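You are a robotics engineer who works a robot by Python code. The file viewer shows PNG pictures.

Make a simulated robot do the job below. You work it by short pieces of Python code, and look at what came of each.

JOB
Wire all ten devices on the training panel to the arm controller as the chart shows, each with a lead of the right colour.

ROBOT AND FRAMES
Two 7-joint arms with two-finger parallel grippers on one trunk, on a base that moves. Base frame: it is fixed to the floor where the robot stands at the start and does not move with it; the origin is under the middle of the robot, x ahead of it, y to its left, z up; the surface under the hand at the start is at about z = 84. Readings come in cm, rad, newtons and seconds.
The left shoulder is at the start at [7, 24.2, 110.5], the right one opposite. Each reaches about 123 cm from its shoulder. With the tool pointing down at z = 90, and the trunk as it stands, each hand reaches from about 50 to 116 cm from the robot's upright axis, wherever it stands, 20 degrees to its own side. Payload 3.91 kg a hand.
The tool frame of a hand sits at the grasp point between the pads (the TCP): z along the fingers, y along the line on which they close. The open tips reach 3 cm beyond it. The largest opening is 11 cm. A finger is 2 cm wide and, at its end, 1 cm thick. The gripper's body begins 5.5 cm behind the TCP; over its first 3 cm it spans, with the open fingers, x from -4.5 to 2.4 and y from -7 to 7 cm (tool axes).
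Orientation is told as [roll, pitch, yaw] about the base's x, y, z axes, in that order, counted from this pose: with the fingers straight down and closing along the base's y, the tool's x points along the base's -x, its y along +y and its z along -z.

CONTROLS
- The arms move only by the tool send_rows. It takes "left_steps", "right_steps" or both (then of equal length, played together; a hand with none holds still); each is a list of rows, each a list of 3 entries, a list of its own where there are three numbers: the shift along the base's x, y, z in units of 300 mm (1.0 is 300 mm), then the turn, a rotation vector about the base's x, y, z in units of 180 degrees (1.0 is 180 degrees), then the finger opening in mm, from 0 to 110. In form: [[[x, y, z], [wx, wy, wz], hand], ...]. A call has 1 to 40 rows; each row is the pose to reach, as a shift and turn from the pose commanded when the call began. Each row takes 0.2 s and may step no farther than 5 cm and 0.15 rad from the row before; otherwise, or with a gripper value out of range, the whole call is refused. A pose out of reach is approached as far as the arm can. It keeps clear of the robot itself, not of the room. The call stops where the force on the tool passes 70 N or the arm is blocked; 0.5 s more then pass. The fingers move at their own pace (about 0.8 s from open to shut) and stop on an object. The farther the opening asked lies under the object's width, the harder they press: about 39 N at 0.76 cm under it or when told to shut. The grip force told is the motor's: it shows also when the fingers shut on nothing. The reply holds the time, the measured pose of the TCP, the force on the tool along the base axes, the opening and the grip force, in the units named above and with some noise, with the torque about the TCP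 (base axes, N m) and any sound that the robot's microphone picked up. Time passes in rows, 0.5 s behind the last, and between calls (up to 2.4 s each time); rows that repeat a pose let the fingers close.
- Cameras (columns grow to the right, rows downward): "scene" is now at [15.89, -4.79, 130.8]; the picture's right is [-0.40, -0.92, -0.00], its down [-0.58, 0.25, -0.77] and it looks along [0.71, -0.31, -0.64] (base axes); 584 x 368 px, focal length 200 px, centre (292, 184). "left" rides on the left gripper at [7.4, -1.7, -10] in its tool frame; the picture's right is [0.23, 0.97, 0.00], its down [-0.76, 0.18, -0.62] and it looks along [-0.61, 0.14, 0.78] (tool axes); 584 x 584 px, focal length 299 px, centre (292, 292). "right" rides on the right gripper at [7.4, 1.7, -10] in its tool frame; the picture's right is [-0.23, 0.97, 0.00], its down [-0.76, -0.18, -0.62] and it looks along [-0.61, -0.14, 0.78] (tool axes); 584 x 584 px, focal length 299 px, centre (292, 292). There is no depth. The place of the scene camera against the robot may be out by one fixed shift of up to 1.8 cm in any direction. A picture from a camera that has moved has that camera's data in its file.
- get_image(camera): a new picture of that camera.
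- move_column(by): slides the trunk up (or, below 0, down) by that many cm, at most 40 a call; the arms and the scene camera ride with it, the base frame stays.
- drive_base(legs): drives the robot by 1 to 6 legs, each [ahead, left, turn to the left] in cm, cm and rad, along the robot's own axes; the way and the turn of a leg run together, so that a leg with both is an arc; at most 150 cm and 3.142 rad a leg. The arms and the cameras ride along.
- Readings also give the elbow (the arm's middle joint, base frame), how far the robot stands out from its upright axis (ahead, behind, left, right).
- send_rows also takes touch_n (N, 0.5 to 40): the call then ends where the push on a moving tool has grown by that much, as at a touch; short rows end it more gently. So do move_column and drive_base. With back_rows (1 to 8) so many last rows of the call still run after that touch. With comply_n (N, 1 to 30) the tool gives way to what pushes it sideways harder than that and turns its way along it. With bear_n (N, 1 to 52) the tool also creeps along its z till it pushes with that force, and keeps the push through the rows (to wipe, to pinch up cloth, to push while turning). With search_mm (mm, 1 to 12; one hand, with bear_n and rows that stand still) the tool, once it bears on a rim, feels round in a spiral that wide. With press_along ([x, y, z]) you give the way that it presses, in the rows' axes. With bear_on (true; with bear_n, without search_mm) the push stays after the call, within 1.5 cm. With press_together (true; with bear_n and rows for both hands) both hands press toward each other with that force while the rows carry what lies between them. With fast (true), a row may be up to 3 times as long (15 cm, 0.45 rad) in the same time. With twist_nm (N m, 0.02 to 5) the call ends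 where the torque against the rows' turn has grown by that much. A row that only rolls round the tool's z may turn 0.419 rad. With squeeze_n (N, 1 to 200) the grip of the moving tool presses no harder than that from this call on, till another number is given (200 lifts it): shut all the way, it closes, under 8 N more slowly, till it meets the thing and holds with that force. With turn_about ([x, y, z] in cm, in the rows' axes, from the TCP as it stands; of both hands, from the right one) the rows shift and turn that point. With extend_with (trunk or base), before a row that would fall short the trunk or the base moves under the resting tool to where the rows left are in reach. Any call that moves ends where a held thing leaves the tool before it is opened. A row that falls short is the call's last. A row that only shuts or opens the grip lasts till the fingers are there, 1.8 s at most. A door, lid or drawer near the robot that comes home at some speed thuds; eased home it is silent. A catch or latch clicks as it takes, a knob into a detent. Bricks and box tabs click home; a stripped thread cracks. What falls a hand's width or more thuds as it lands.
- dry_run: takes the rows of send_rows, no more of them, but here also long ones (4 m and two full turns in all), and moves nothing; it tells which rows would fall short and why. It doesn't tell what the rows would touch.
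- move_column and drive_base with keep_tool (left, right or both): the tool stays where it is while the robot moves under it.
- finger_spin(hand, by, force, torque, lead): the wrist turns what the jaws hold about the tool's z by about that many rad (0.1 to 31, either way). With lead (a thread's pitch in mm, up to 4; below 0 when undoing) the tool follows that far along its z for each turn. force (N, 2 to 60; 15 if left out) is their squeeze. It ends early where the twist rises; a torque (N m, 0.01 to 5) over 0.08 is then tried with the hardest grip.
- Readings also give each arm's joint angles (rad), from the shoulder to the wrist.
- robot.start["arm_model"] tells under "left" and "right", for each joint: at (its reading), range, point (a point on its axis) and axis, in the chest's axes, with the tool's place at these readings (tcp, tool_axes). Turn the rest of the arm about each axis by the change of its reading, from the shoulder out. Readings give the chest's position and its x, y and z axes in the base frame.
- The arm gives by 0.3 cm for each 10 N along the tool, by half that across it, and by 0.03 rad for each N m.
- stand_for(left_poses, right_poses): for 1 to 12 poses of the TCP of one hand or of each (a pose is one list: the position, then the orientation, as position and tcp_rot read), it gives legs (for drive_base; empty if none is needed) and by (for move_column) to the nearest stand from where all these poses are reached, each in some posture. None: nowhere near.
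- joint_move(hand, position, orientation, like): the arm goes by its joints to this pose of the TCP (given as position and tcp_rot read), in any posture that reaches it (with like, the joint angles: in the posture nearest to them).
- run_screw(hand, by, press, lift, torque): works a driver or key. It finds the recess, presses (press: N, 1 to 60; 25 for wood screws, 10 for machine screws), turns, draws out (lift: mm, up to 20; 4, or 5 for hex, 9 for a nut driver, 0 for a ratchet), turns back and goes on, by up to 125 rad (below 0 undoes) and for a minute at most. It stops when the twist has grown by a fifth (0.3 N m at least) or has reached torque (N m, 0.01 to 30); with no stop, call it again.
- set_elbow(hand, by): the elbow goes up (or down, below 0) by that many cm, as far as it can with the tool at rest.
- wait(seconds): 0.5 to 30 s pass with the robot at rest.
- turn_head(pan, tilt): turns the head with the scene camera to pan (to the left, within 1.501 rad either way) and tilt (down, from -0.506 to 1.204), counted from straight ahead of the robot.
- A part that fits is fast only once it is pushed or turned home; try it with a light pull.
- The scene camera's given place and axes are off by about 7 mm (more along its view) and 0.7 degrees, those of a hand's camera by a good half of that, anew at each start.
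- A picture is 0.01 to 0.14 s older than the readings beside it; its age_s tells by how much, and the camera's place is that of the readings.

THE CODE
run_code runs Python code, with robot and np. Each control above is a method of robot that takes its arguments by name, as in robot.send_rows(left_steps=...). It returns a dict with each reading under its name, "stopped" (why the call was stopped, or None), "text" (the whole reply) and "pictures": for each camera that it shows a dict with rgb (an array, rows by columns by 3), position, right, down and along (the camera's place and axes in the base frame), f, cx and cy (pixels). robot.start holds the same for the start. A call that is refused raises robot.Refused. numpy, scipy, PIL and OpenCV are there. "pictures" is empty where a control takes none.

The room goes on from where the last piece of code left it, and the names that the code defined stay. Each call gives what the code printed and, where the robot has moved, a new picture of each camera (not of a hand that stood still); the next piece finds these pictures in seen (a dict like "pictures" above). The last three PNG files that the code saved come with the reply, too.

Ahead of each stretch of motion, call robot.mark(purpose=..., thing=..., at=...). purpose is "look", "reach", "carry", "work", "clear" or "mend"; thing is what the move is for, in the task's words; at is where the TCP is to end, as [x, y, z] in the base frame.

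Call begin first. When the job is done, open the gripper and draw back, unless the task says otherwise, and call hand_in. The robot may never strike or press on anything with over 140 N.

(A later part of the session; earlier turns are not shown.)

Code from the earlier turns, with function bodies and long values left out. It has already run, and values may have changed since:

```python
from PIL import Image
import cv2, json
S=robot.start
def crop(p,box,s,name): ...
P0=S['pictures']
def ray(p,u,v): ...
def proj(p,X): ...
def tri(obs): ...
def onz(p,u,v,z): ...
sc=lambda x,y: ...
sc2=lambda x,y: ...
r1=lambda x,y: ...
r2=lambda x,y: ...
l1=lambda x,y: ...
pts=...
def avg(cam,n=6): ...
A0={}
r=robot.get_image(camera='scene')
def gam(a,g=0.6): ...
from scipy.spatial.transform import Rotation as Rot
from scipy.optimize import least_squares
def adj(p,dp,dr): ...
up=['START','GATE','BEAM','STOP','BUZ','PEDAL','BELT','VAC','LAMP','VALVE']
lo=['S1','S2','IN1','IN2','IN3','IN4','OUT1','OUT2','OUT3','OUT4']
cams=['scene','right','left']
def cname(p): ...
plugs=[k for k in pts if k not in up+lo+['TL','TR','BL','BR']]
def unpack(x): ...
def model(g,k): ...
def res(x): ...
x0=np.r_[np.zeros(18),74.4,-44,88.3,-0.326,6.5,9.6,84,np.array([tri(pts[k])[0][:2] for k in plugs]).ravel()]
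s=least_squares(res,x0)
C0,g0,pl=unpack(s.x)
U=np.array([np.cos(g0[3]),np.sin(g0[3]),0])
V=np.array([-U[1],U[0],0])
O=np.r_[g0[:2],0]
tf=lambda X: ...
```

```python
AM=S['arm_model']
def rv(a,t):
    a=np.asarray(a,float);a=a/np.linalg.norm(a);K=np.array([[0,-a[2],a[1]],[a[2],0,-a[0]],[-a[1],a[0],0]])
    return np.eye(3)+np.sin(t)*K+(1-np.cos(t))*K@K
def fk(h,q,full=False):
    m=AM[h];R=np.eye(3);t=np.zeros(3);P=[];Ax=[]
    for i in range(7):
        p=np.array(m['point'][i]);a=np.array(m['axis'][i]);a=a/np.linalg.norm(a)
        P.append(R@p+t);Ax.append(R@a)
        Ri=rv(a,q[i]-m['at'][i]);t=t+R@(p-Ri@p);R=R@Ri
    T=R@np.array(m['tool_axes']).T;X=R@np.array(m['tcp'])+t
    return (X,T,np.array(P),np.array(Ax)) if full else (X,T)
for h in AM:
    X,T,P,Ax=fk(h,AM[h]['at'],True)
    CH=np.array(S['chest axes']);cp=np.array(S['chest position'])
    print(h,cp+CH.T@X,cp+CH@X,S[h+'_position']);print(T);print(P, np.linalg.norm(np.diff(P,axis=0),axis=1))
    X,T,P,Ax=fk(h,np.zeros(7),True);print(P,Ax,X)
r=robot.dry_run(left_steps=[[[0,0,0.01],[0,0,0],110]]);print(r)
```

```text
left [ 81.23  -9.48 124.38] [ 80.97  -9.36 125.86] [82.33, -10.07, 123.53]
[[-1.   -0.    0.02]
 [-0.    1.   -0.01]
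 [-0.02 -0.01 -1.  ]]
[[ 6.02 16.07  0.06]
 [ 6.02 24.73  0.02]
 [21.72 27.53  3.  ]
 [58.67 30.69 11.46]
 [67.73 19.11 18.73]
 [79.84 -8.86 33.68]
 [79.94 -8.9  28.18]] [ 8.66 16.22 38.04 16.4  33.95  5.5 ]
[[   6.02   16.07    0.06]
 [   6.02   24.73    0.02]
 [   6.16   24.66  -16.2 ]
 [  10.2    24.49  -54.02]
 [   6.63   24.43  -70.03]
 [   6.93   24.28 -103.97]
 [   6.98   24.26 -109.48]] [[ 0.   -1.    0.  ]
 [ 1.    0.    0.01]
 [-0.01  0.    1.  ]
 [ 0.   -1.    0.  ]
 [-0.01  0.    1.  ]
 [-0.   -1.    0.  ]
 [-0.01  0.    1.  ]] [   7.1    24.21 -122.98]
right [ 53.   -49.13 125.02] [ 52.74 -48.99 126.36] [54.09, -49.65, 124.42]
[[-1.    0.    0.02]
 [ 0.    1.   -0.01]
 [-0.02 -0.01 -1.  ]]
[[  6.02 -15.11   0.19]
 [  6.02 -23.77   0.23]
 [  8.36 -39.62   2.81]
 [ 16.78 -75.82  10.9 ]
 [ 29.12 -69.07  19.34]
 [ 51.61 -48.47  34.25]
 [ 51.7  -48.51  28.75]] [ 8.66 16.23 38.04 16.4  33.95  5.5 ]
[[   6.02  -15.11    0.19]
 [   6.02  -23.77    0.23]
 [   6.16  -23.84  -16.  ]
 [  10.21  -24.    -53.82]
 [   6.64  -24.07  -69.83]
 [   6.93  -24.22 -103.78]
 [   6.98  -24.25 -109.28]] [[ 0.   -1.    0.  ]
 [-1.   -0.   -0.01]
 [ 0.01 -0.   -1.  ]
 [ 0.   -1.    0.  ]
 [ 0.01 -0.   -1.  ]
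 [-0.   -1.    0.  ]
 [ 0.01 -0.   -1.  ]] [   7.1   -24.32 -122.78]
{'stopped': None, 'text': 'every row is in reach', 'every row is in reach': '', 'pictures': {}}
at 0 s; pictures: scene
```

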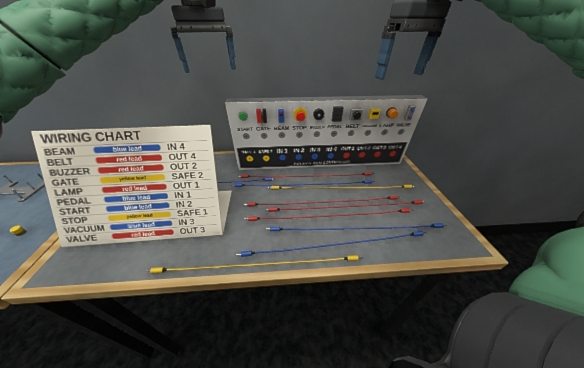

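```python
R0=np.diag([-1.,1,-1])
def Rt(yaw,tilt,roll=0):
    return rv([0,0,1],yaw)@rv([1,0,0],roll)@rv([0,1,0],-tilt)@R0
LIM=np.array(AM['left']['range'])
ua=np.array([3.9,0,-54.1]);fa=np.array([-3.9,0,-49.9]);LH=19.0
def T0(h): return fk(h,np.zeros(7))[1]
print(T0('left'),T0('right'))
Tz={h:np.round(T0(h)) for h in AM}
def iks(h,X,T,phis=np.radians(np.arange(-180,180,5))):
    # X,T in the frame of the robot, origin at chest height; gives list of (phi,q,elbow)
    sg=1 if h=='left' else -1
    M=np.diag([1,sg,1.]);Sh=np.array([7,24.2,0]);W=M@(X-LH*T[:,2]);Rw=M@(T@Tz[h].T)@M
    d=W-Sh;D=np.linalg.norm(d)
    q4s=np.linspace(0.15,2.9,300);Ds=np.sqrt((ua[0]+fa[0]*np.cos(q4s)-fa[2]*np.sin(q4s))**2+(ua[2]+fa[0]*np.sin(q4s)+fa[2]*np.cos(q4s))**2)
    if D>Ds.max() or D<Ds.min(): return []
    q4=np.interp(-D,-Ds,q4s);R4=rv([0,-1,0],q4);w=ua+R4@fa
    a=w/np.linalg.norm(w);b=ua-a*(a@ua);b/=np.linalg.norm(b);B=np.c_[a,b,np.cross(a,b)]
    a2=d/D;dn=np.array([0,0,-1.]);dn-=a2*(a2@dn);dn/=np.linalg.norm(dn);ou=np.cross(a2,dn)
    out=[]
    for ph in phis:
        b2=np.cos(ph)*dn+np.sin(ph)*ou;R3=np.c_[a2,b2,np.cross(a2,b2)]@B.T
        e=Rot.from_matrix(R3).as_euler('YXZ');c1=[(-e[0],e[1],e[2]),(-e[0]+np.pi,np.pi-e[1],e[2]+np.pi)]
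        f=Rot.from_matrix((R3@R4).T@Rw).as_euler('ZYZ');c2=[(f[0],-f[1],f[2]),(f[0]+np.pi,f[1],f[2]+np.pi)]
        for A_ in c1:
            for B_ in c2:
                q=(np.r_[A_,q4,B_]+np.pi)%(2*np.pi)-np.pi
                out.append((ph,q,M@(Sh+R3@ua)))
    return out
marg=lambda q:np.minimum(q-LIM[:,0],LIM[:,1]-q).min()
for h in AM:
    o=iks(h,np.array(S[h+'_position'])-[0,0,110.5],R0)
    b=min(o,key=lambda t:np.abs(t[1]-S[h+'_joint angles']).max());print(h,np.degrees(b[0]),b[1],S[h+'_joint angles'],b[2])
th=np.radians(47)
def tcp_for(tip,T): return np.asarray(tip,float)-3*T[:,2]
def best(h,tip,yaw,dist,vc,hz,tilt=th):
    T=Rt(yaw,tilt);X=tcp_for(tip,T)+[dist,-vc,-hz]
    o=[t for t in iks(h,X,T,np.radians(np.arange(0,181,10))) ]
    if not o: return (-9,None,None)
    b=max(o,key=lambda t:marg(t[1]));return marg(b[1]),round(np.degrees(b[0])),b[1]
for dist in [85,100,110]:
  for hz in [110,125,140]:
    print('dist',dist,'chest',hz)
    for nm,h,tip,yw in [('out far','left',[-7,28,85],90),('out near','left',[-38,27,85],90),('in far','right',[-7,28,85],90),('in near','right',[-38,27,85],90),('sockL','left',[-1,28,90],0),('sockR','left',[-1,-22,90],0)]:
        print('   ',nm,*best(h,tip,np.radians(yw),dist,0,hz))
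```

```text
[[-1.   -0.    0.01]
 [-0.    1.   -0.  ]
 [-0.01 -0.   -1.  ]] [[-1.    0.    0.01]
 [ 0.    1.   -0.  ]
 [-0.01 -0.   -1.  ]]
left 75.0 [ 1.73  0.16 -1.18  1.26  1.6  -2.02  1.14] [1.751, 0.173, -1.183, 1.283, 1.625, -2.014, 1.157] [60.03 29.12 10.3 ]
right 75.0 [ 2.24  1.36 -1.63  2.   -1.17  2.04 -2.41] [2.382, 1.358, -1.775, 2.012, -1.148, 2.019, -2.409] [ 19.03 -76.3    9.13]
dist 85 chest 110
    out far 0.19508364944288026 120 [ 1.89  0.53 -2.21  1.75 -1.72  1.81 -0.45]
    out near 0.07485242973198547 120 [ 2.    0.62 -2.29  2.44 -1.57  1.83  0.14]
    in far 0.6652805445628189 90 [ 1.47  0.26 -1.63  1.54  1.81 -0.71 -0.45]
    in near 0.31100306871780736 20 [ 0.48 -0.01 -0.84  2.2   0.8  -1.67 -0.2 ]
    sockL 0.4744968070033795 50 [ 0.71  0.72 -0.54  2.04  0.53 -1.52  0.7 ]
    sockR 0.5212954516115809 100 [ 1.65  0.12 -1.75  1.64  0.8  -1.41  1.66]
dist 85 chest 125
    out far 0.28963202359544216 120 [ 1.69  0.49 -2.23  1.65 -1.84  1.72 -0.38]
    out near 0.1887366779229338 120 [ 1.73  0.55 -2.38  2.32 -1.8   1.76  0.22]
    in far 0.6391232768513042 80 [ 1.22  0.24 -1.55  1.44  1.64 -0.72 -0.56]
    in near 0.41732490123760035 20 [ 0.32  0.1  -0.91  2.1   0.73 -1.43 -0.38]
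    sockL 0.5463962780002212 10 [ 0.32  0.16 -0.05  1.97  0.12 -1.46  0.1 ]
    sockR 0.5259813815380219 80 [ 1.26  0.12 -1.58  1.57  0.45 -1.46  1.53]
dist 85 chest 140
    out far 0.32775807938847556 120 [ 1.47  0.42 -2.24  1.47 -1.95  1.62 -0.36]
    out near 0.17976379025216094 110 [ 1.37  0.59 -2.26  2.11 -2.07  1.83  0.17]
    in far 0.5776355566153737 80 [ 1.09  0.18 -1.62  1.24  1.72 -0.61 -0.79]
    in near 0.604505579428213 30 [ 0.34  0.24 -1.09  1.91  0.75 -1.08 -0.44]
    sockL 0.7006640004290108 30 [ 0.24  0.4  -0.3   1.81  0.17 -1.14  0.4 ]
    sockR 0.49537218304266967 70 [ 1.02  0.09 -1.53  1.42  0.21 -1.34  1.48]
dist 100 chest 110
    out far 0.23993264806982495 130 [ 1.87  0.33 -2.33  1.3   1.5  -1.66  2.43]
    out near 0.17230975545922256 120 [ 1.97  0.6  -2.26  2.13 -1.64  1.83 -0.16]
    in far 0.5109136603510502 90 [ 1.48  0.11 -1.61  1.06  2.11 -0.86 -0.87]
    in near 0.5904704405692001 50 [ 0.91  0.23 -1.06  1.92  1.16 -1.24 -0.17]
    sockL 0.8578561300481105 80 [ 1.32  0.82 -1.31  1.66  0.78 -1.11  0.93]
    sockR 0.4515881423664188 90 [ 1.52  0.05 -1.6   1.25  0.74 -1.27  1.34]
dist 100 chest 125
    out far 0.3421177711019565 120 [ 1.6   0.35 -2.17  1.2  -1.86  1.67 -0.67]
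    out near 0.2563543584175543 120 [ 1.74  0.55 -2.3   2.02 -1.81  1.75 -0.08]
    in far 0.46056157550260274 80 [ 1.26  0.06 -1.51  0.93  1.97 -0.85 -1.  ]
    in near 0.6883210941180065 60 [ 0.91  0.31 -1.3   1.82  1.14 -0.95 -0.24]
    sockL 0.9272575963227419 70 [ 0.98  0.74 -1.07  1.59  0.56 -1.05  0.86]
    sockR 0.42779856039559544 80 [ 1.29  0.03 -1.53  1.17  0.51 -1.21  1.34]
dist 100 chest 140
    out far 0.39428566727257097 120 [ 1.39  0.26 -2.17  0.97  1.21 -1.55  2.46]
    out near 0.24263143736505466 120 [ 1.5   0.49 -2.32  1.84 -1.95  1.66 -0.05]
    in far 0.3327341283852659 80 [ 1.13 -0.07 -1.56  0.62  2.12 -0.82 -1.3 ]
    in near 0.7069348237884352 70 [ 0.92  0.31 -1.55  1.65  1.18 -0.66 -0.33]
    sockL 1.08283353500167 80 [ 0.98  0.71 -1.31  1.43  0.45 -0.82  1.05]
    sockR 0.3642069065143044 80 [ 1.16 -0.04 -1.61  0.98  0.4  -1.04  1.4 ]
dist 110 chest 110
    out far 0.2890837060211582 120 [ 1.69  0.24 -2.12  0.89  1.32 -1.72  2.18]
    out near 0.18109624384696676 120 [ 1.92  0.56 -2.22  1.9  -1.69  1.83 -0.33]
    in far 0.2634569207000968 90 [ 1.48 -0.14 -1.61  0.46  2.3  -1.08 -1.21]
    in near 0.717155997613403 90 [ 1.47  0.32 -1.64  1.7   1.67 -0.68 -0.28]
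    sockL 1.0002242338979164 80 [ 1.38  0.68 -1.34  1.35  0.85 -1.01  0.8 ]
    sockR 0.3240205876129241 90 [ 1.52 -0.08 -1.6   0.87  0.82 -1.09  1.15]
dist 110 chest 125
    out far 0.4050992978300336 120 [ 1.5   0.17 -2.13  0.73  1.27 -1.6   2.2 ]
    out near 0.2726296951322471 120 [ 1.71  0.51 -2.25  1.8  -1.82  1.73 -0.26]
    in far -9 None None
    in near 0.6974904958817572 80 [ 1.2   0.3  -1.57  1.6   1.5  -0.69 -0.39]
    sockL 1.0408711688632897 80 [ 1.21  0.64 -1.34  1.27  0.71 -0.87  0.85]
    sockR 0.27990744748889634 80 [ 1.32 -0.12 -1.51  0.75  0.59 -1.    1.15]
dist 110 chest 140
    out far -9 None None
    out near 0.2973306020385622 120 [ 1.49  0.45 -2.27  1.62 -1.94  1.64 -0.24]
    in far -9 None None
    in near 0.645761679061108 80 [ 1.07  0.24 -1.64  1.42  1.54 -0.57 -0.6 ]
    sockL 0.967082643932025 90 [ 1.17  0.57 -1.55  1.1   0.64 -0.64  1.01]
    sockR 0.11939747880262758 80 [ 1.18 -0.28 -1.58  0.38  0.56 -0.74  1.14]
at 0 s; pictures: none, as the robot has not moved
```

```python
ST={'r':S}
def rpy2T(r): return Rot.from_euler('xyz',r).as_matrix()@R0
def T2rpy(T): return Rot.from_matrix(T@R0.T).as_euler('xyz')
def pose(h,r=None):
    r=r or ST['r'];return np.array(r[h+'_position'],float),rpy2T(r[h+'_tcp_rot'])
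def torow(p0,T0_,p,T,g):
    return [((np.asarray(p)-p0)/30).tolist(),(Rot.from_matrix(T@T0_.T).as_rotvec()/np.pi).tolist(),float(g)]
def test(seqs,dist,vc,hz):
    kw={}
    for h,seq in seqs.items():
        p0,T0_=pose(h);rows=[]
        for tip,yw,*tl in seq:
            T=Rt(np.radians(yw),np.radians(tl[0]) if tl else th);X=tcp_for(tip,T)+[dist,-vc,110.5-hz]
            rows.append(torow(p0,T0_,X,T,35))
        kw[h+'_steps']=rows
    try: return robot.dry_run(**kw)['text']
    except robot.Refused as e: return 'REF '+str(e)
for dist,hz in [(85,110.5),(85,130),(100,110.5),(100,125),(100,140)]:
    L=[([-20,28,110],20),([-12,28,95],80),([-11,30,85],90),([-15,25,95],45),([-1,16,99],0),([-15,20,100],20),([-36,27,92],90),([-36,27,85],90)]
    R=[([-20,-20,110],-20),([-12,-18,95],-80),([-11,-18,85],-90),([-15,-15,95],-45),([-1,-3,90],0),([-15,-15,100],-20),([-36,-21,92],-90),([-36,-21,85],-90)]
    print(dist,hz,test({'left':L,'right':R},dist,2,hz))
```

```text
85 110.5 left hand would fall short: row 7, 8 (row 7: joint 3, 7 at its end (1 is at the shoulder); short by 2.2 cm and 0.122 rad; another posture of the arm reaches the last pose; with extend_with the robot looks for a place from which the rows are in reach)
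85 130 left hand would fall short: row 7, 8 (row 7: joint 6, 7 at its end (1 is at the shoulder); short by 4.2 cm and 0.244 rad; another posture of the arm reaches the last pose; with extend_with the robot looks for a place from which the rows are in reach)
100 110.5 every row is in reach
100 125 every row is in reach
100 140 every row is in reach
at 0 s; pictures: scene
```

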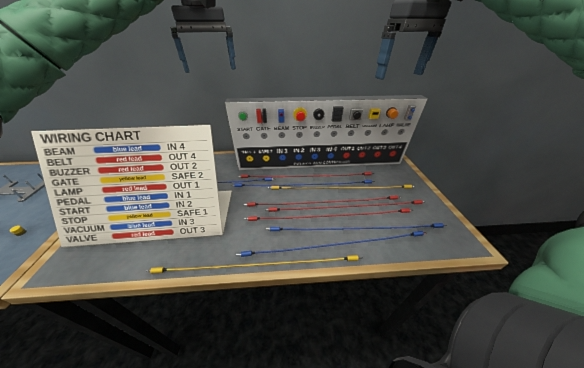

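```python
def onplane(p,u,v,n,X0):
    o,d=ray(p,u,v);return o+d*((np.asarray(X0)-o)@n)/(d@n)
print('TR',tf(onplane(C0['scene'],20+952/5,120+25/5,V,O+V*34.3)))
print('TL',tf(onplane(C0['scene'],20+56/5,120+55/5,V,O+V*75.9)))
for k,(x,y) in dict(BR=(982/3,143/3),BL=(527,208),).items(): print(k,tf(onz(C0['left'],x,y,84.5)))
crop(gam(A0['left']['rgb']),(292,0,584,292),4,'a.png')
for h in AM: print(h,tf(np.array(S[h+'_position'])),tf(np.array(S[h+'_elbow'])))
```

```text
TR [-16.71  34.3  110.61]
TL [-17.2   75.9  110.45]
BR [-12.37  34.59  84.5 ]
BL [-13.81  76.58  84.5 ]
left [ -2.99  34.84 123.53] [-37.71  65.69 121.28]
right [-16.53 -11.86 124.42] [-41.76 -48.77 120.68]
at 0 s; pictures: a.png
```

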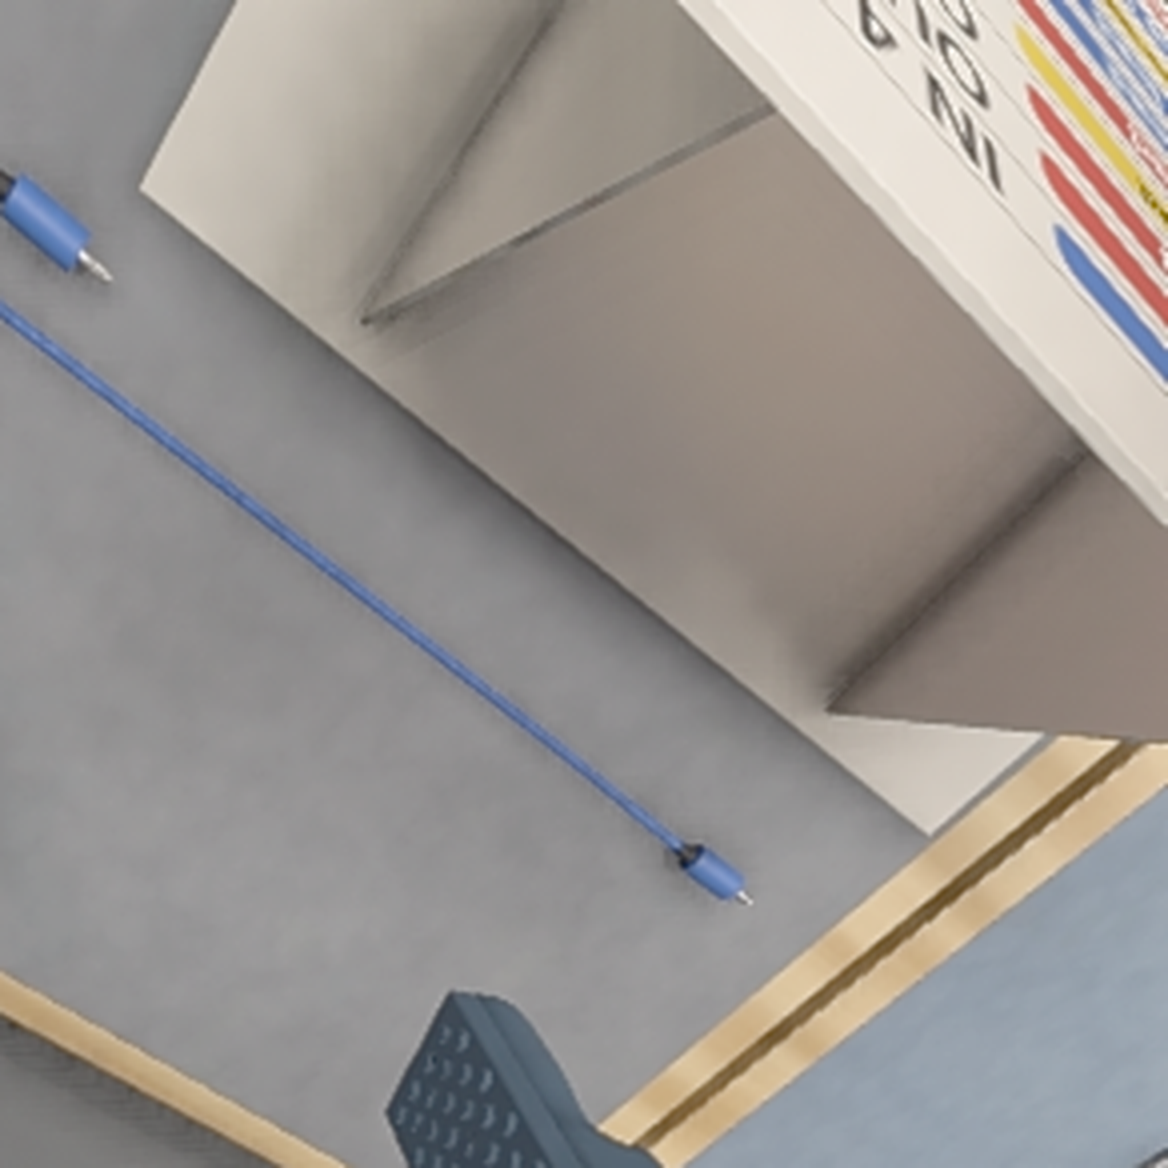

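```python
cv=lambda c:(4.5-c)*6.35
ZU,ZL=99.1,89.7
leads={'red1':([-4.9,30.8],[-6.4,-17]),'blue2':([-10,32.5],[-11.2,-15.3]),'y1':([-12.3,19.2],[-14.9,-28.7]),'r2':([-20,27],[-20,-20.8]),'r3':([-22.8,20],[-22.8,-27.9]),'r4':([-26,26],[-26.2,-21.7]),'b3':([-30.4,19.5],[-32.7,-28.1]),'b4':([-37.8,26.8],[-35,-20.8]),'y2':([-40.6,47.7],[-41,0])}
for dist,vc,hz in [(95,0,135),(100,0,135),(100,-6,135),(100,5,135),(95,0,145),(100,0,125)]:
    print(dist,vc,hz)
    for k,(cl,zl,cr,zr) in [('red1',(6,ZU,9,ZL)),('b3',(0,ZU,3,ZL)),('b4',(4,ZL,7,ZU)),('y2',(0,ZL,3,ZU))]:
        a,b=leads[k]
        L=[([-20,28,115],20),([-15,20,105],20),(a+[95],85),(a+[85],90),(a+[95],80),([-10,cv(cl),zl],0),([-1,cv(cl),zl],0)]
        R=[([-20,-20,115],-20),([-15,-15,105],-20),(b+[95],-85),(b+[85],-90),(b+[95],-80),([-10,cv(cr),zr],0),([-1,cv(cr),zr],0)]
        print('   ',k,test({'left':L,'right':R},dist,vc,hz)[:260])
```

```text
95 0 135
    red1 every row is in reach
    b3 every row is in reach
    b4 every row is in reach
    y2 every row is in reach
100 0 135
    red1 every row is in reach
    b3 every row is in reach
    b4 every row is in reach
    y2 every row is in reach
100 -6 135
    red1 every row is in reach
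    b3 every row is in reach
    b4 every row is in reach
    y2 every row is in reach
100 5 135
    red1 every row is in reach
    b3 every row is in reach
    b4 every row is in reach
    y2 every row is in reach
95 0 145
    red1 right hand would fall short: row 6, 7 (row 6: joint 5 at its end (1 is at the shoulder); short by 1.4 cm and 0.14 rad; another posture of the arm reaches the last pose; with extend_with the robot looks for a place from which the rows are in reach)
    b3 every row is in reach
    b4 every row is in reach
    y2 every row is in reach
100 0 125
    red1 every row is in reach
    b3 every row is in reach
    b4 every row is in reach
    y2 every row is in reach
at 0 s; pictures: scene
```

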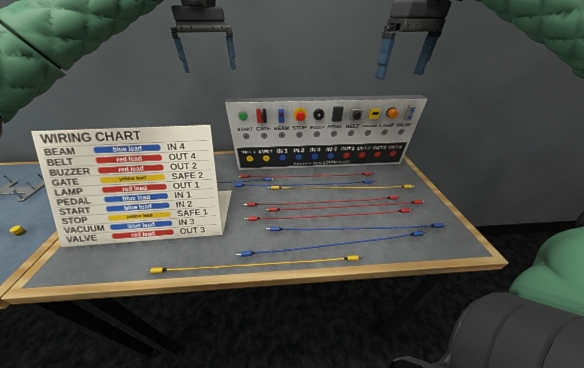

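```python
def keep(r):
    ST['r']=r
    return r
robot.mark(purpose='look',thing='free floor beside the robot',at=list(map(float,S['right_position'])))
r=keep(robot.turn_head(pan=-1.3,tilt=0.55));print(r['text'])
```

```text
t: 1.6
left_position: [82.3, -10.03, 123.53]
left_tcp_rot: [0.001, 0.002, 0.001]
left_ft_force: [-0.3, 0.1, 1.0]
left_moment: [-0.01, 0.02, -0.02]
left_finger_gap: 11.01
left_gripper_force: 0.1
left_joint angles: [1.751, 0.173, -1.183, 1.283, 1.627, -2.016, 1.157]
left_elbow: [59.79, 30.54, 121.28]
right_position: [54.07, -49.64, 124.41]
right_tcp_rot: [0.002, 0.001, 0.001]
right_ft_force: [0.4, -0.7, 1.0]
right_moment: [0.0, 0.0, -0.01]
right_finger_gap: 10.99
right_gripper_force: 0.2
right_joint angles: [2.382, 1.358, -1.775, 2.012, -1.148, 2.019, -2.409]
right_elbow: [17.85, -76.34, 120.77]
trunk travel left (down, up): [-55.0, 39.0]
robot x, y, heading: [0.1, 0.26, -0.0]
stands out: [88.5, 27.0, 39.1, 85.4]
chest position: [0.93, -0.43, 110.44]
chest axes: [[1.0, 0.0, -0.0088], [0.0, 1.0, 0.0044], [0.0088, -0.0044, 1.0]]
head pan, tilt: [-1.302, 0.552]
at 2 s; pictures: scene
```

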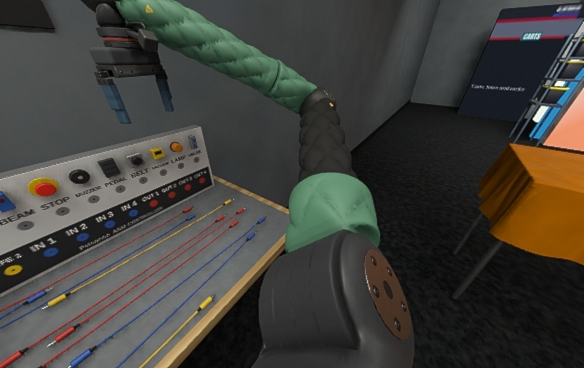

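```python
S1,_=avg('scene')
for k,(x,y,z) in dict(foot=(455,298,0),foot2=(459,253,0),top1=(509,143,84),top1b=(509,143,75),top2=(530,172,84),top3=(584,190,84),top4=(584,155,84)).items():
    X=onz(S1,x,y,z);print(k,X,tf(X))
crop(gam(S1['rgb']),(70,0,230,130),7,'a.png')
crop(gam(S1['rgb']),(400,0,584,330),3,'b.png')
```

```text
foot [ -75.96 -109.36    0.  ] [-119.47 -111.27    0.  ]
foot2 [ -93.7  -151.75    0.  ] [-122.17 -157.14    0.  ]
top1 [-101.46 -180.05   84.  ] [-120.12 -186.42   84.  ]
top1b [-122.1  -211.52   75.  ] [-129.17 -222.94   75.  ]
top2 [ -85.21 -131.33   84.  ] [-120.92 -135.06   84.  ]
top3 [ -96.57 -117.2    84.  ] [-136.32 -125.5    84.  ]
top4 [-133.23 -167.91   84.  ] [-154.11 -185.48   84.  ]
at 2 s; pictures: a.png, b.png
```

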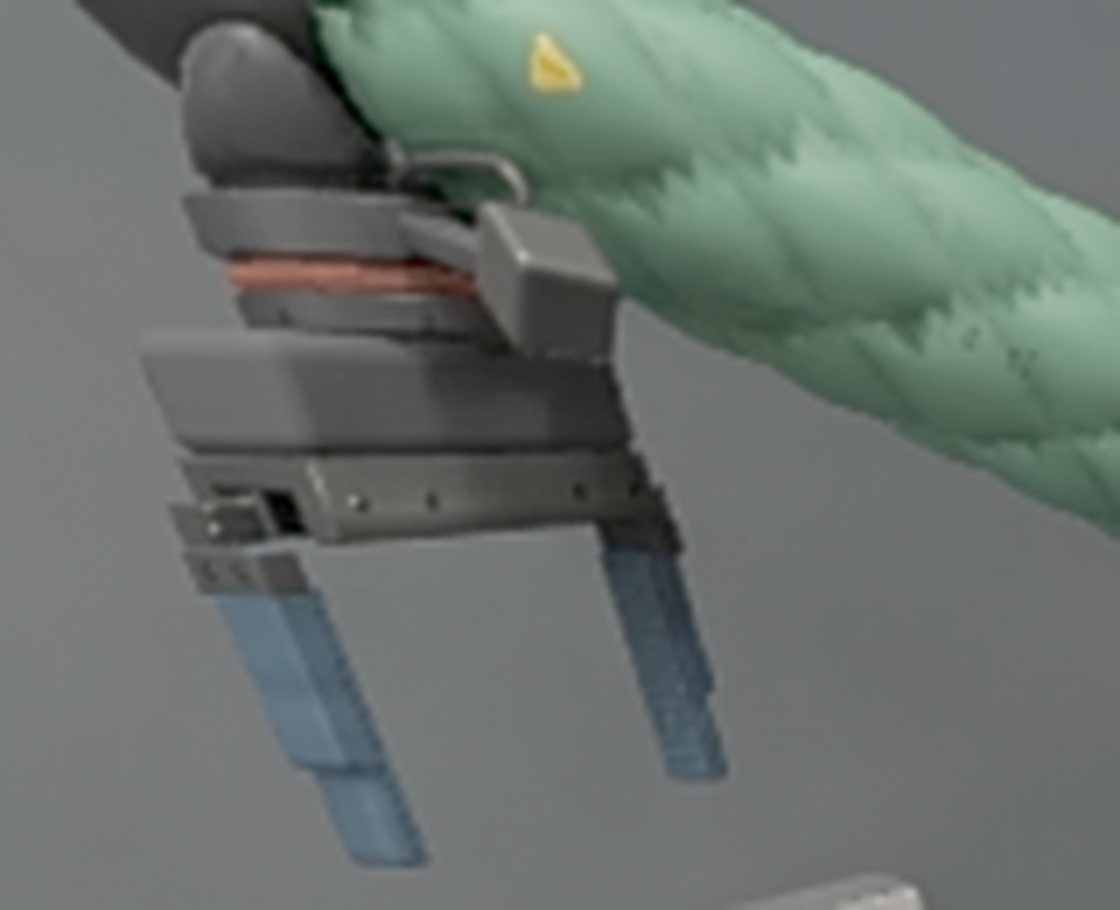

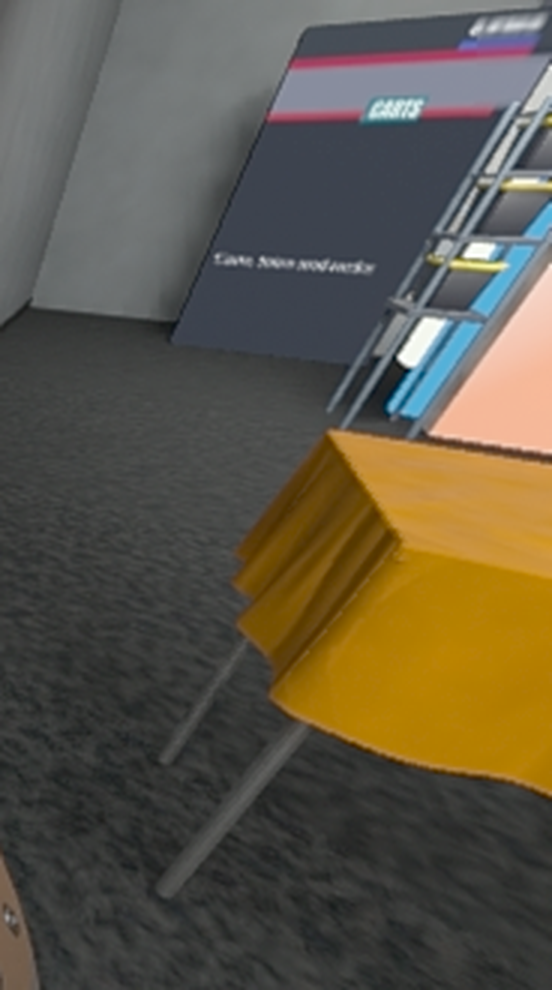

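```python
tgt=O+U*(-97)+V*0
t=g0[3];d=tgt[:2]-np.array(ST['r']['robot x, y, heading'][:2])
al=rv([0,0,1],-t/2)[:2,:2]@d/(np.sin(t/2)/(t/2));print(tgt,al)
robot.mark(purpose='reach',thing='leads in front of the training panel',at=[float(x) for x in O+U*(-6.4)+V*(-17)+[0,0,87]])
r=keep(robot.turn_head(pan=0.0,tilt=0.72))
r=keep(robot.move_column(by=22));print(r['stopped'])
r=keep(robot.drive_base(legs=[[float(al[0]),float(al[1]),float(t)]]));print(r['text'])
```

```text
[-17.91 -11.81   0.  ] [-15.8 -15. ]
None
t: 9.2
left_position: [56.06, -49.31, 145.59]
left_tcp_rot: [0.007, -0.002, -0.339]
left_ft_force: [0.0, -0.7, -0.8]
left_moment: [-0.02, 0.0, 0.02]
left_finger_gap: 11.01
left_gripper_force: 0.1
left_joint angles: [1.745, 0.175, -1.18, 1.292, 1.623, -2.018, 1.161]
left_elbow: [48.57, -3.39, 143.36]
right_position: [16.26, -77.38, 146.19]
right_tcp_rot: [0.005, -0.001, -0.341]
right_ft_force: [-0.7, -0.9, 0.2]
right_moment: [0.0, 0.0, 0.01]
right_finger_gap: 10.99
right_gripper_force: 0.0
right_joint angles: [2.379, 1.361, -1.772, 2.018, -1.148, 2.018, -2.405]
right_elbow: [-26.54, -90.09, 143.08]
trunk travel left (down, up): [-77.1, 16.9]
robot x, y, heading: [-18.08, -12.43, -0.338]
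stands out: [88.3, 27.0, 38.9, 85.8]
chest position: [-17.32, -13.21, 132.53]
chest axes: [[0.9431, -0.3325, -0.0073], [0.3326, 0.9431, 0.006], [0.0049, -0.0081, 1.0]]
head pan, tilt: [0.002, 0.723]
at 9 s; pictures: scene, right, left
```

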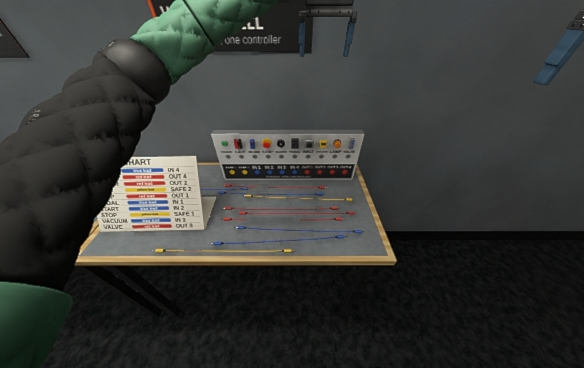

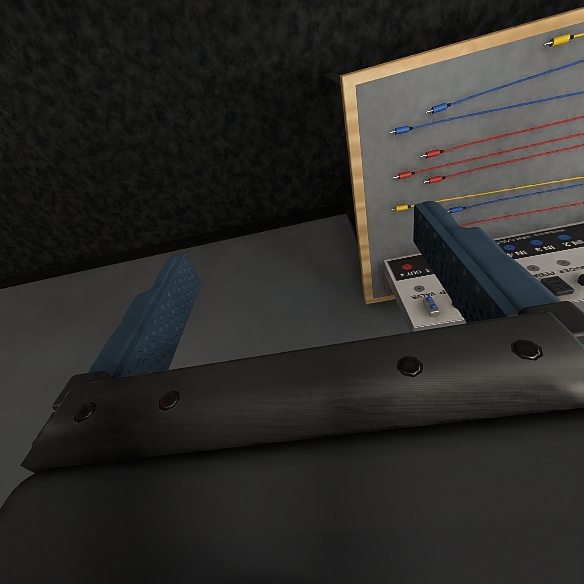

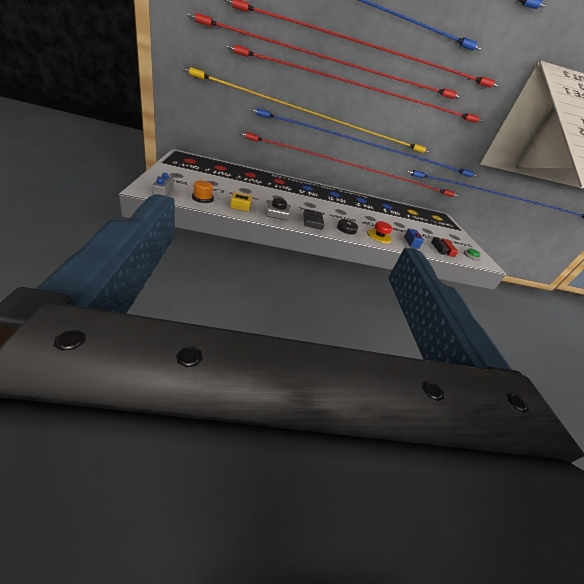

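```python
from scipy.interpolate import PchipInterpolator,CubicSpline
VIEWS=[]
def grab(cam,n=3,tag=''):
    p,_=avg(cam,n);p['cam']=cam;p['tag']=tag
    if cam!='scene': p['gap']=ST['r'][cam+'_finger_gap']
    VIEWS.append(p);return p
for c in cams: grab(c,4,'stand')
FR={'O':O.copy(),'psi':float(g0[3])}
def RW(): return rv([0,0,1],FR['psi'])
def t2b(x): return FR['O']+np.asarray(x,float)@RW().T
def b2t(X): return (np.asarray(X,float)-FR['O'])@RW()
def k2pose(k):
    T=RW()@Rt(*np.radians(k[3:6]));return t2b(k[:3])-3*T[:,2],T
def pose2k(X,T,g=0):
    M=RW().T@T@R0.T;e=Rot.from_matrix(M).as_euler('ZXY')
    return np.r_[b2t(X+3*T[:,2]),np.degrees([e[0],-e[2],e[1]]),g]
GAP={'left':110.,'right':110.}
def cur(h,r=None): return pose2k(*pose(h,r),GAP[h])
def plan(keys,vmax=4.2,wmax=0.13,minrows=2,ease=True):
    # keys: {hand:[k,...]} equal counts; k=[u,v,z,yaw,tilt,roll,gap]
    K={h:np.array([cur(h)]+[np.asarray(k,float) for k in ks]) for h,ks in keys.items()}
    n=len(next(iter(K.values())))
    def cost(a,b):
        (Xa,Ta),(Xb,Tb)=k2pose(a),k2pose(b)
        return max(np.linalg.norm(Xa-Xb)/vmax,Rot.from_matrix(Ta@Tb.T).magnitude()/wmax)
    seg=np.array([max(max(cost(K[h][i],K[h][i+1]) for h in K),0.3)**0.7 for i in range(n-1)])
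    s=np.r_[0,np.cumsum(seg)];F={h:PchipInterpolator(s,K[h]) for h in K}
    ss=np.linspace(0,s[-1],120);P={h:F[h](ss) for h in K}
    c=np.r_[0,np.cumsum([max(cost(P[h][i],P[h][i+1]) for h in K)+1e-6 for i in range(len(ss)-1)])]
    tot=c[-1];N=max(minrows,int(np.ceil(tot+(1.6 if ease else 0))))
    w=np.ones(N)
    if ease and N>=3:
        w[0]=0.55;w[-1]=0.35
        if N>=5: w[-2]=0.7
    cc=np.cumsum(w)/w.sum()*tot;sr=np.interp(cc,c,ss)
    return {h:F[h](sr) for h in K}
def rows_of(path):
    kw={}
    for h,ks in path.items():
        p0,T0_=pose(h);kw[h+'_steps']=[torow(p0,T0_,*k2pose(k),np.clip(k[6],0,110)) for k in ks]
    return kw
def show(r=None):
    r=r or ST['r']
    print('t',r.get('t'),'stopped',r['stopped'],{k:v for k,v in r.items() if 'sound' in k or 'heard' in k})
    for h in['left','right']:
        print(h,cur(h,r)[:6],'gap',r[h+'_finger_gap'],'grip',r[h+'_gripper_force'],'F',np.array(r[h+'_ft_force'])@RW(),'q',np.array(r[h+'_joint angles']),'elb',b2t(r[h+'_elbow']))
    known=set(S.keys())
    ex={k:v for k,v in r.items() if k not in known}
    if ex: print('EXTRA',ex)
def dry(path):
    return robot.dry_run(**rows_of(path))['text']
def play(path,check=True,**kw):
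    if check:
        t=dry(path)
        if 'every row' not in t: raise RuntimeError(t)
    r=keep(robot.send_rows(**rows_of(path),**kw))
    for h in path: GAP[h]=float(np.clip(path[h][-1][6],0,110))
    return r
def mark(purpose,thing,k): robot.mark(purpose=purpose,thing=thing,at=[round(float(x),1) for x in k2pose(np.asarray(k,float))[0]])
show()
pa=plan({'left':[[-18,22,110,15,35,0,60]],'right':[[-19,-14,110,-15,35,0,60]]})
print(len(pa['left']),dry(pa))
pb=plan({'left':[[-18,22,110,15,35,0,60],[-9,28,96,65,42,0,30],[-5,31,85.3,80,50,12,24]],'right':[[-19,-14,110,-15,35,0,60],[-10,-16,96,-70,42,0,30],[-6.4,-17,85.3,-85,50,-8,24]]})
print(len(pb['left']),dry(pb))
```

```text
t 9.2 stopped None {}
left [-14.78 -10.86 142.59  -0.08   0.11   0.4 ] gap 11.01 grip 0.1 F [ 0.23 -0.66 -0.8 ] q [ 1.75  0.17 -1.18  1.29  1.62 -2.02  1.16] elb [-37.06  29.96 143.36]
right [-43.04 -50.54 143.19  -0.2    0.06   0.29] gap 10.99 grip 0.0 F [-0.36 -1.08  0.2 ] q [ 2.38  1.36 -1.77  2.02 -1.15  2.02 -2.4 ] elb [-79.22 -76.72 143.08]
15 every row is in reach
26 every row is in reach
at 9 s; pictures: scene
```

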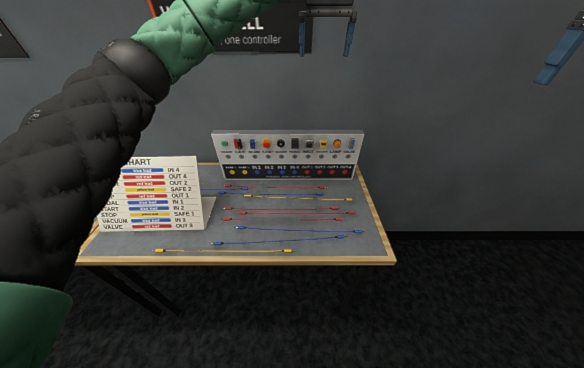

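```python
pa=plan({'left':[[-17,22,105,10,35,0,40]],'right':[[-18,-14,105,-10,35,0,40]]})
mark('reach','red lead',[-4.9,30.8,85.2,80,50,-12])
play(pa);show()
for c in cams: grab(c,4,'way1')
```

```text
t 13.9 stopped None {}
left [-17.1   22.4  104.96   9.89  34.61  -0.33] gap 4.01 grip 0.1 F [ 0.13 -0.38 -0.6 ] q [ 1.53  0.91 -1.7   2.06  0.86 -1.33  1.45] elb [-53.36  63.9  130.31]
right [-18.06 -13.64 105.11 -10.32  34.95  -0.14] gap 4.01 grip 0.0 F [-0.61  0.84 -0.1 ] q [ 1.79  0.69 -2.    2.06 -2.21  1.26 -1.42] elb [-46.49 -56.26 140.39]
EXTRA {"left joints allow a turn about the tool's z of": [4.887, -2.967], "right joints allow a turn about the tool's z of": [5.236, -1.745]}
at 14 s; pictures: scene, right, left
```

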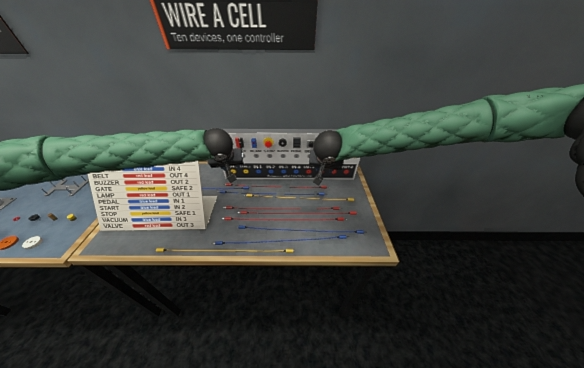

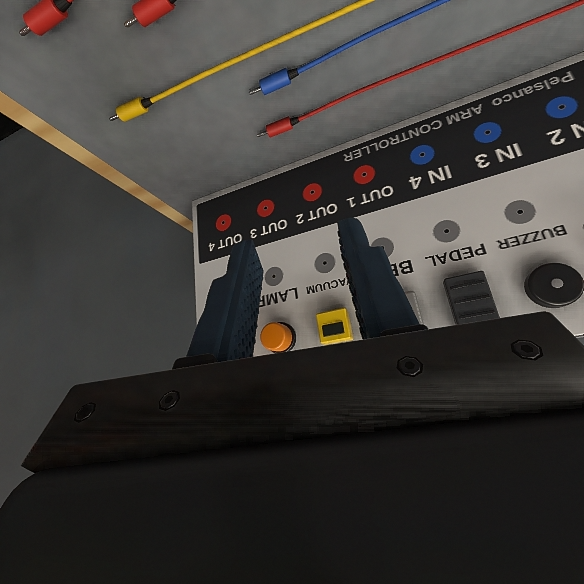

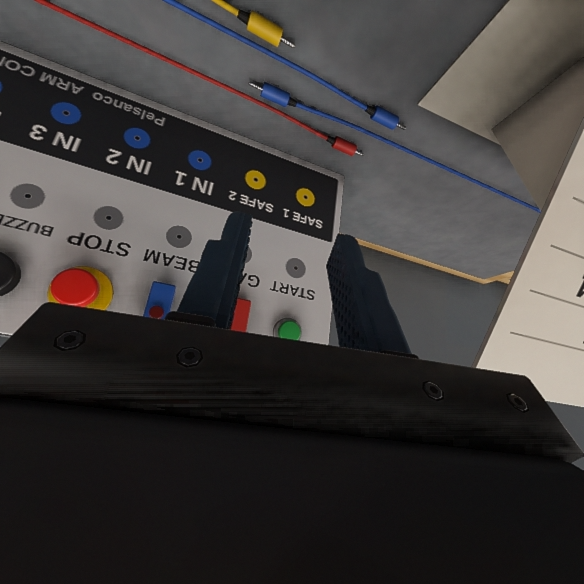

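```python
CAL={'left':np.zeros(6),'right':np.zeros(6),'scene':np.zeros(6)}  # offsets in camera axes
PAN={'d':6.35,'zl':89.74,'zu':99.12}
def camM(p): return np.c_[p['right'],p['down'],p['along']]
def cal(p,c=None):
    c=CAL[p['cam']] if c is None else c
    M=camM(p);u_,s_,vt=np.linalg.svd(M);M=u_@vt
    q=dict(p);q['position']=np.array(p['position'])+M@c[:3];M2=M@Rot.from_rotvec(c[3:6]).as_matrix()
    q['right'],q['down'],q['along']=M2.T;return q
def sock(i,row): return np.array([0,(4.5-i)*PAN['d'],PAN['zu'] if row=='u' else PAN['zl']])
def rect(q,c,half=1.8,res=0.04):
    a=np.arange(-half,half+1e-6,res);vv,zz=np.meshgrid(-a,-a)
    X=t2b(np.stack([np.zeros_like(vv)+c[0],vv+c[1],zz+c[2]],-1));uv=proj(q,X).astype(np.float32)
    ok=(uv[...,0].min()>-8 and uv[...,1].min()>-8 and uv[...,0].max()<q['rgb'].shape[1]+8 and uv[...,1].max()<q['rgb'].shape[0]+8 and ((X-q['position'])@q['along']).min()>1)
    return cv2.remap(q['rgb'],uv[...,0]-0.5,uv[...,1]-0.5,cv2.INTER_LINEAR),ok,a
from scipy import ndimage as ndi
def find_sock(q,i,row,search=0.7,Rr=None,dbg=False):
    c=sock(i,row);im,ok,a=rect(q,c,2.2)
    if not ok: return None
    f=im.astype(float);res=a[1]-a[0]
    g=f.max(2) if row=='l' else -f.mean(2)
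    Rr=Rr or PAN.get('R',1.0)
    aa=np.arange(-36,37)*res;rr=np.hypot(*np.meshgrid(aa,aa))
    kin=((rr<Rr-0.03)&(rr>Rr-0.35));ko=((rr>Rr+0.03)&(rr<Rr+0.3));ker=kin/kin.sum()-ko/ko.sum()
    sc_=cv2.filter2D(g,-1,ker,borderType=cv2.BORDER_REPLICATE);vv,zz=np.meshgrid(a,a);sc_[np.hypot(vv,zz)>search]=-1e9
    iy,ix=np.unravel_index(sc_.argmax(),sc_.shape);cx,cy=a[ix],a[iy]
    if sc_.max()<8: return None
    gs=ndi.gaussian_filter(g,1.0)
    for it in range(2):
        ang=np.radians(np.arange(0,360,7.5));rs=np.arange(Rr-0.3,Rr+0.3,0.01)
        px=cx+np.outer(np.cos(ang),rs);py=cy+np.outer(np.sin(ang),rs)
        pr=ndi.map_coordinates(gs,[(py-a[0])/res,(px-a[0])/res],order=1,mode='nearest')
        hi=pr[:,:8].mean(1);lo_=pr[:,-8:].mean(1);con=hi-lo_;mh=np.median(hi);ml=np.median(lo_);mc=mh-ml
        if mc<8: return None
        good=(abs(hi-mh)<0.3*mc)&(abs(lo_-ml)<0.3*mc)
        re=rs[0]+0.01*(np.clip((pr-lo_[:,None])/np.maximum(con,1)[:,None],0,1).sum(1)-0.5)
        if good.sum()<22: return None
        ex=cx+re*np.cos(ang);ey=cy+re*np.sin(ang)
        s=least_squares(lambda x:np.hypot(ex[good]-x[0],ey[good]-x[1])-x[2],[cx,cy,Rr],loss='soft_l1',f_scale=0.02);cx,cy,R_=s.x
    rms=np.sqrt(np.mean(s.fun**2))
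    X=c+[0,-cx,-cy]
    return dict(X=X,uv=proj(q,t2b(X)),R=R_,rms=rms,n=int(good.sum()),off=np.array([-cx,-cy]))
for p in VIEWS:
    if p['cam']=='scene': continue
    q=cal(p);print(p['cam'],p['tag'])
    for row in 'lu':
        for i in range(10):
            d=find_sock(q,i,row,1.0)
            if d: print('  ',row,i,d['off'],round(d['R'],3),round(d['rms'],3),d['n'])
ims=[np.hstack([rect(cal(p),sock(i,row),2.2)[0] for i in range(10)]) for p in VIEWS[-2:] for row in 'ul']
Image.fromarray(np.vstack(ims)).save('a.png')
```

```text
right stand
   l 3 [ 0.08 -0.27] 1.045 0.015 46
   l 4 [ 0.04 -0.1 ] 1.078 0.016 30
   l 5 [ 0.05 -0.12] 1.078 0.014 28
   l 9 [ 0.   -0.12] 1.061 0.02 39
left stand
   l 0 [-0.15 -1.  ] 1.024 0.024 30
   l 1 [-0.22 -1.05] 1.045 0.024 22
   l 5 [-0.45 -0.98] 1.048 0.021 34
   l 6 [-0.49 -0.89] 1.062 0.018 23
   u 0 [ 0.1  -0.78] 1.053 0.036 23
   u 1 [ 0.02 -0.76] 1.05 0.024 23
   u 3 [-0.21 -0.88] 1.071 0.029 47
   u 5 [-0.31 -0.71] 1.068 0.025 25
   u 7 [-0.57 -0.87] 1.091 0.029 46
right way1
   l 4 [-0.    0.07] 1.153 0.006 44
   l 5 [0.06 0.08] 1.148 0.006 44
   l 6 [0.08 0.11] 1.142 0.005 39
   l 7 [0.11 0.11] 1.137 0.005 38
   l 8 [0.14 0.12] 1.135 0.006 39
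   u 4 [0.04 0.02] 1.184 0.009 48
   u 5 [0.08 0.04] 1.184 0.007 48
   u 6 [0.12 0.06] 1.186 0.019 30
   u 7 [0.14 0.07] 1.185 0.009 47
   u 8 [0.15 0.09] 1.184 0.008 48
left way1
   l 1 [-0.22 -0.37] 1.165 0.008 32
   l 4 [-0.34 -0.37] 1.164 0.004 34
   u 0 [-0.14 -0.35] 1.18 0.005 47
   u 2 [-0.21 -0.32] 1.188 0.006 48
   u 3 [-0.25 -0.3 ] 1.185 0.005 48
at 14 s; pictures: a.png
```

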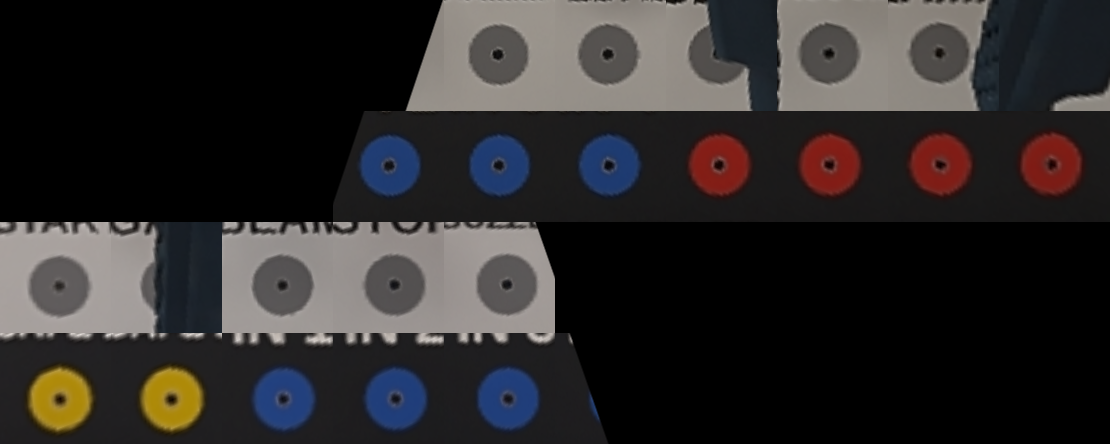

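```python
PAN['R']=1.19
crop(gam(VIEWS[-1]['rgb']),(220,0,420,170),7,'a.png')
crop(gam(VIEWS[-2]['rgb']),(0,0,330,150),4.5,'b.png')
```

```text
at 14 s; pictures: a.png, b.png
```

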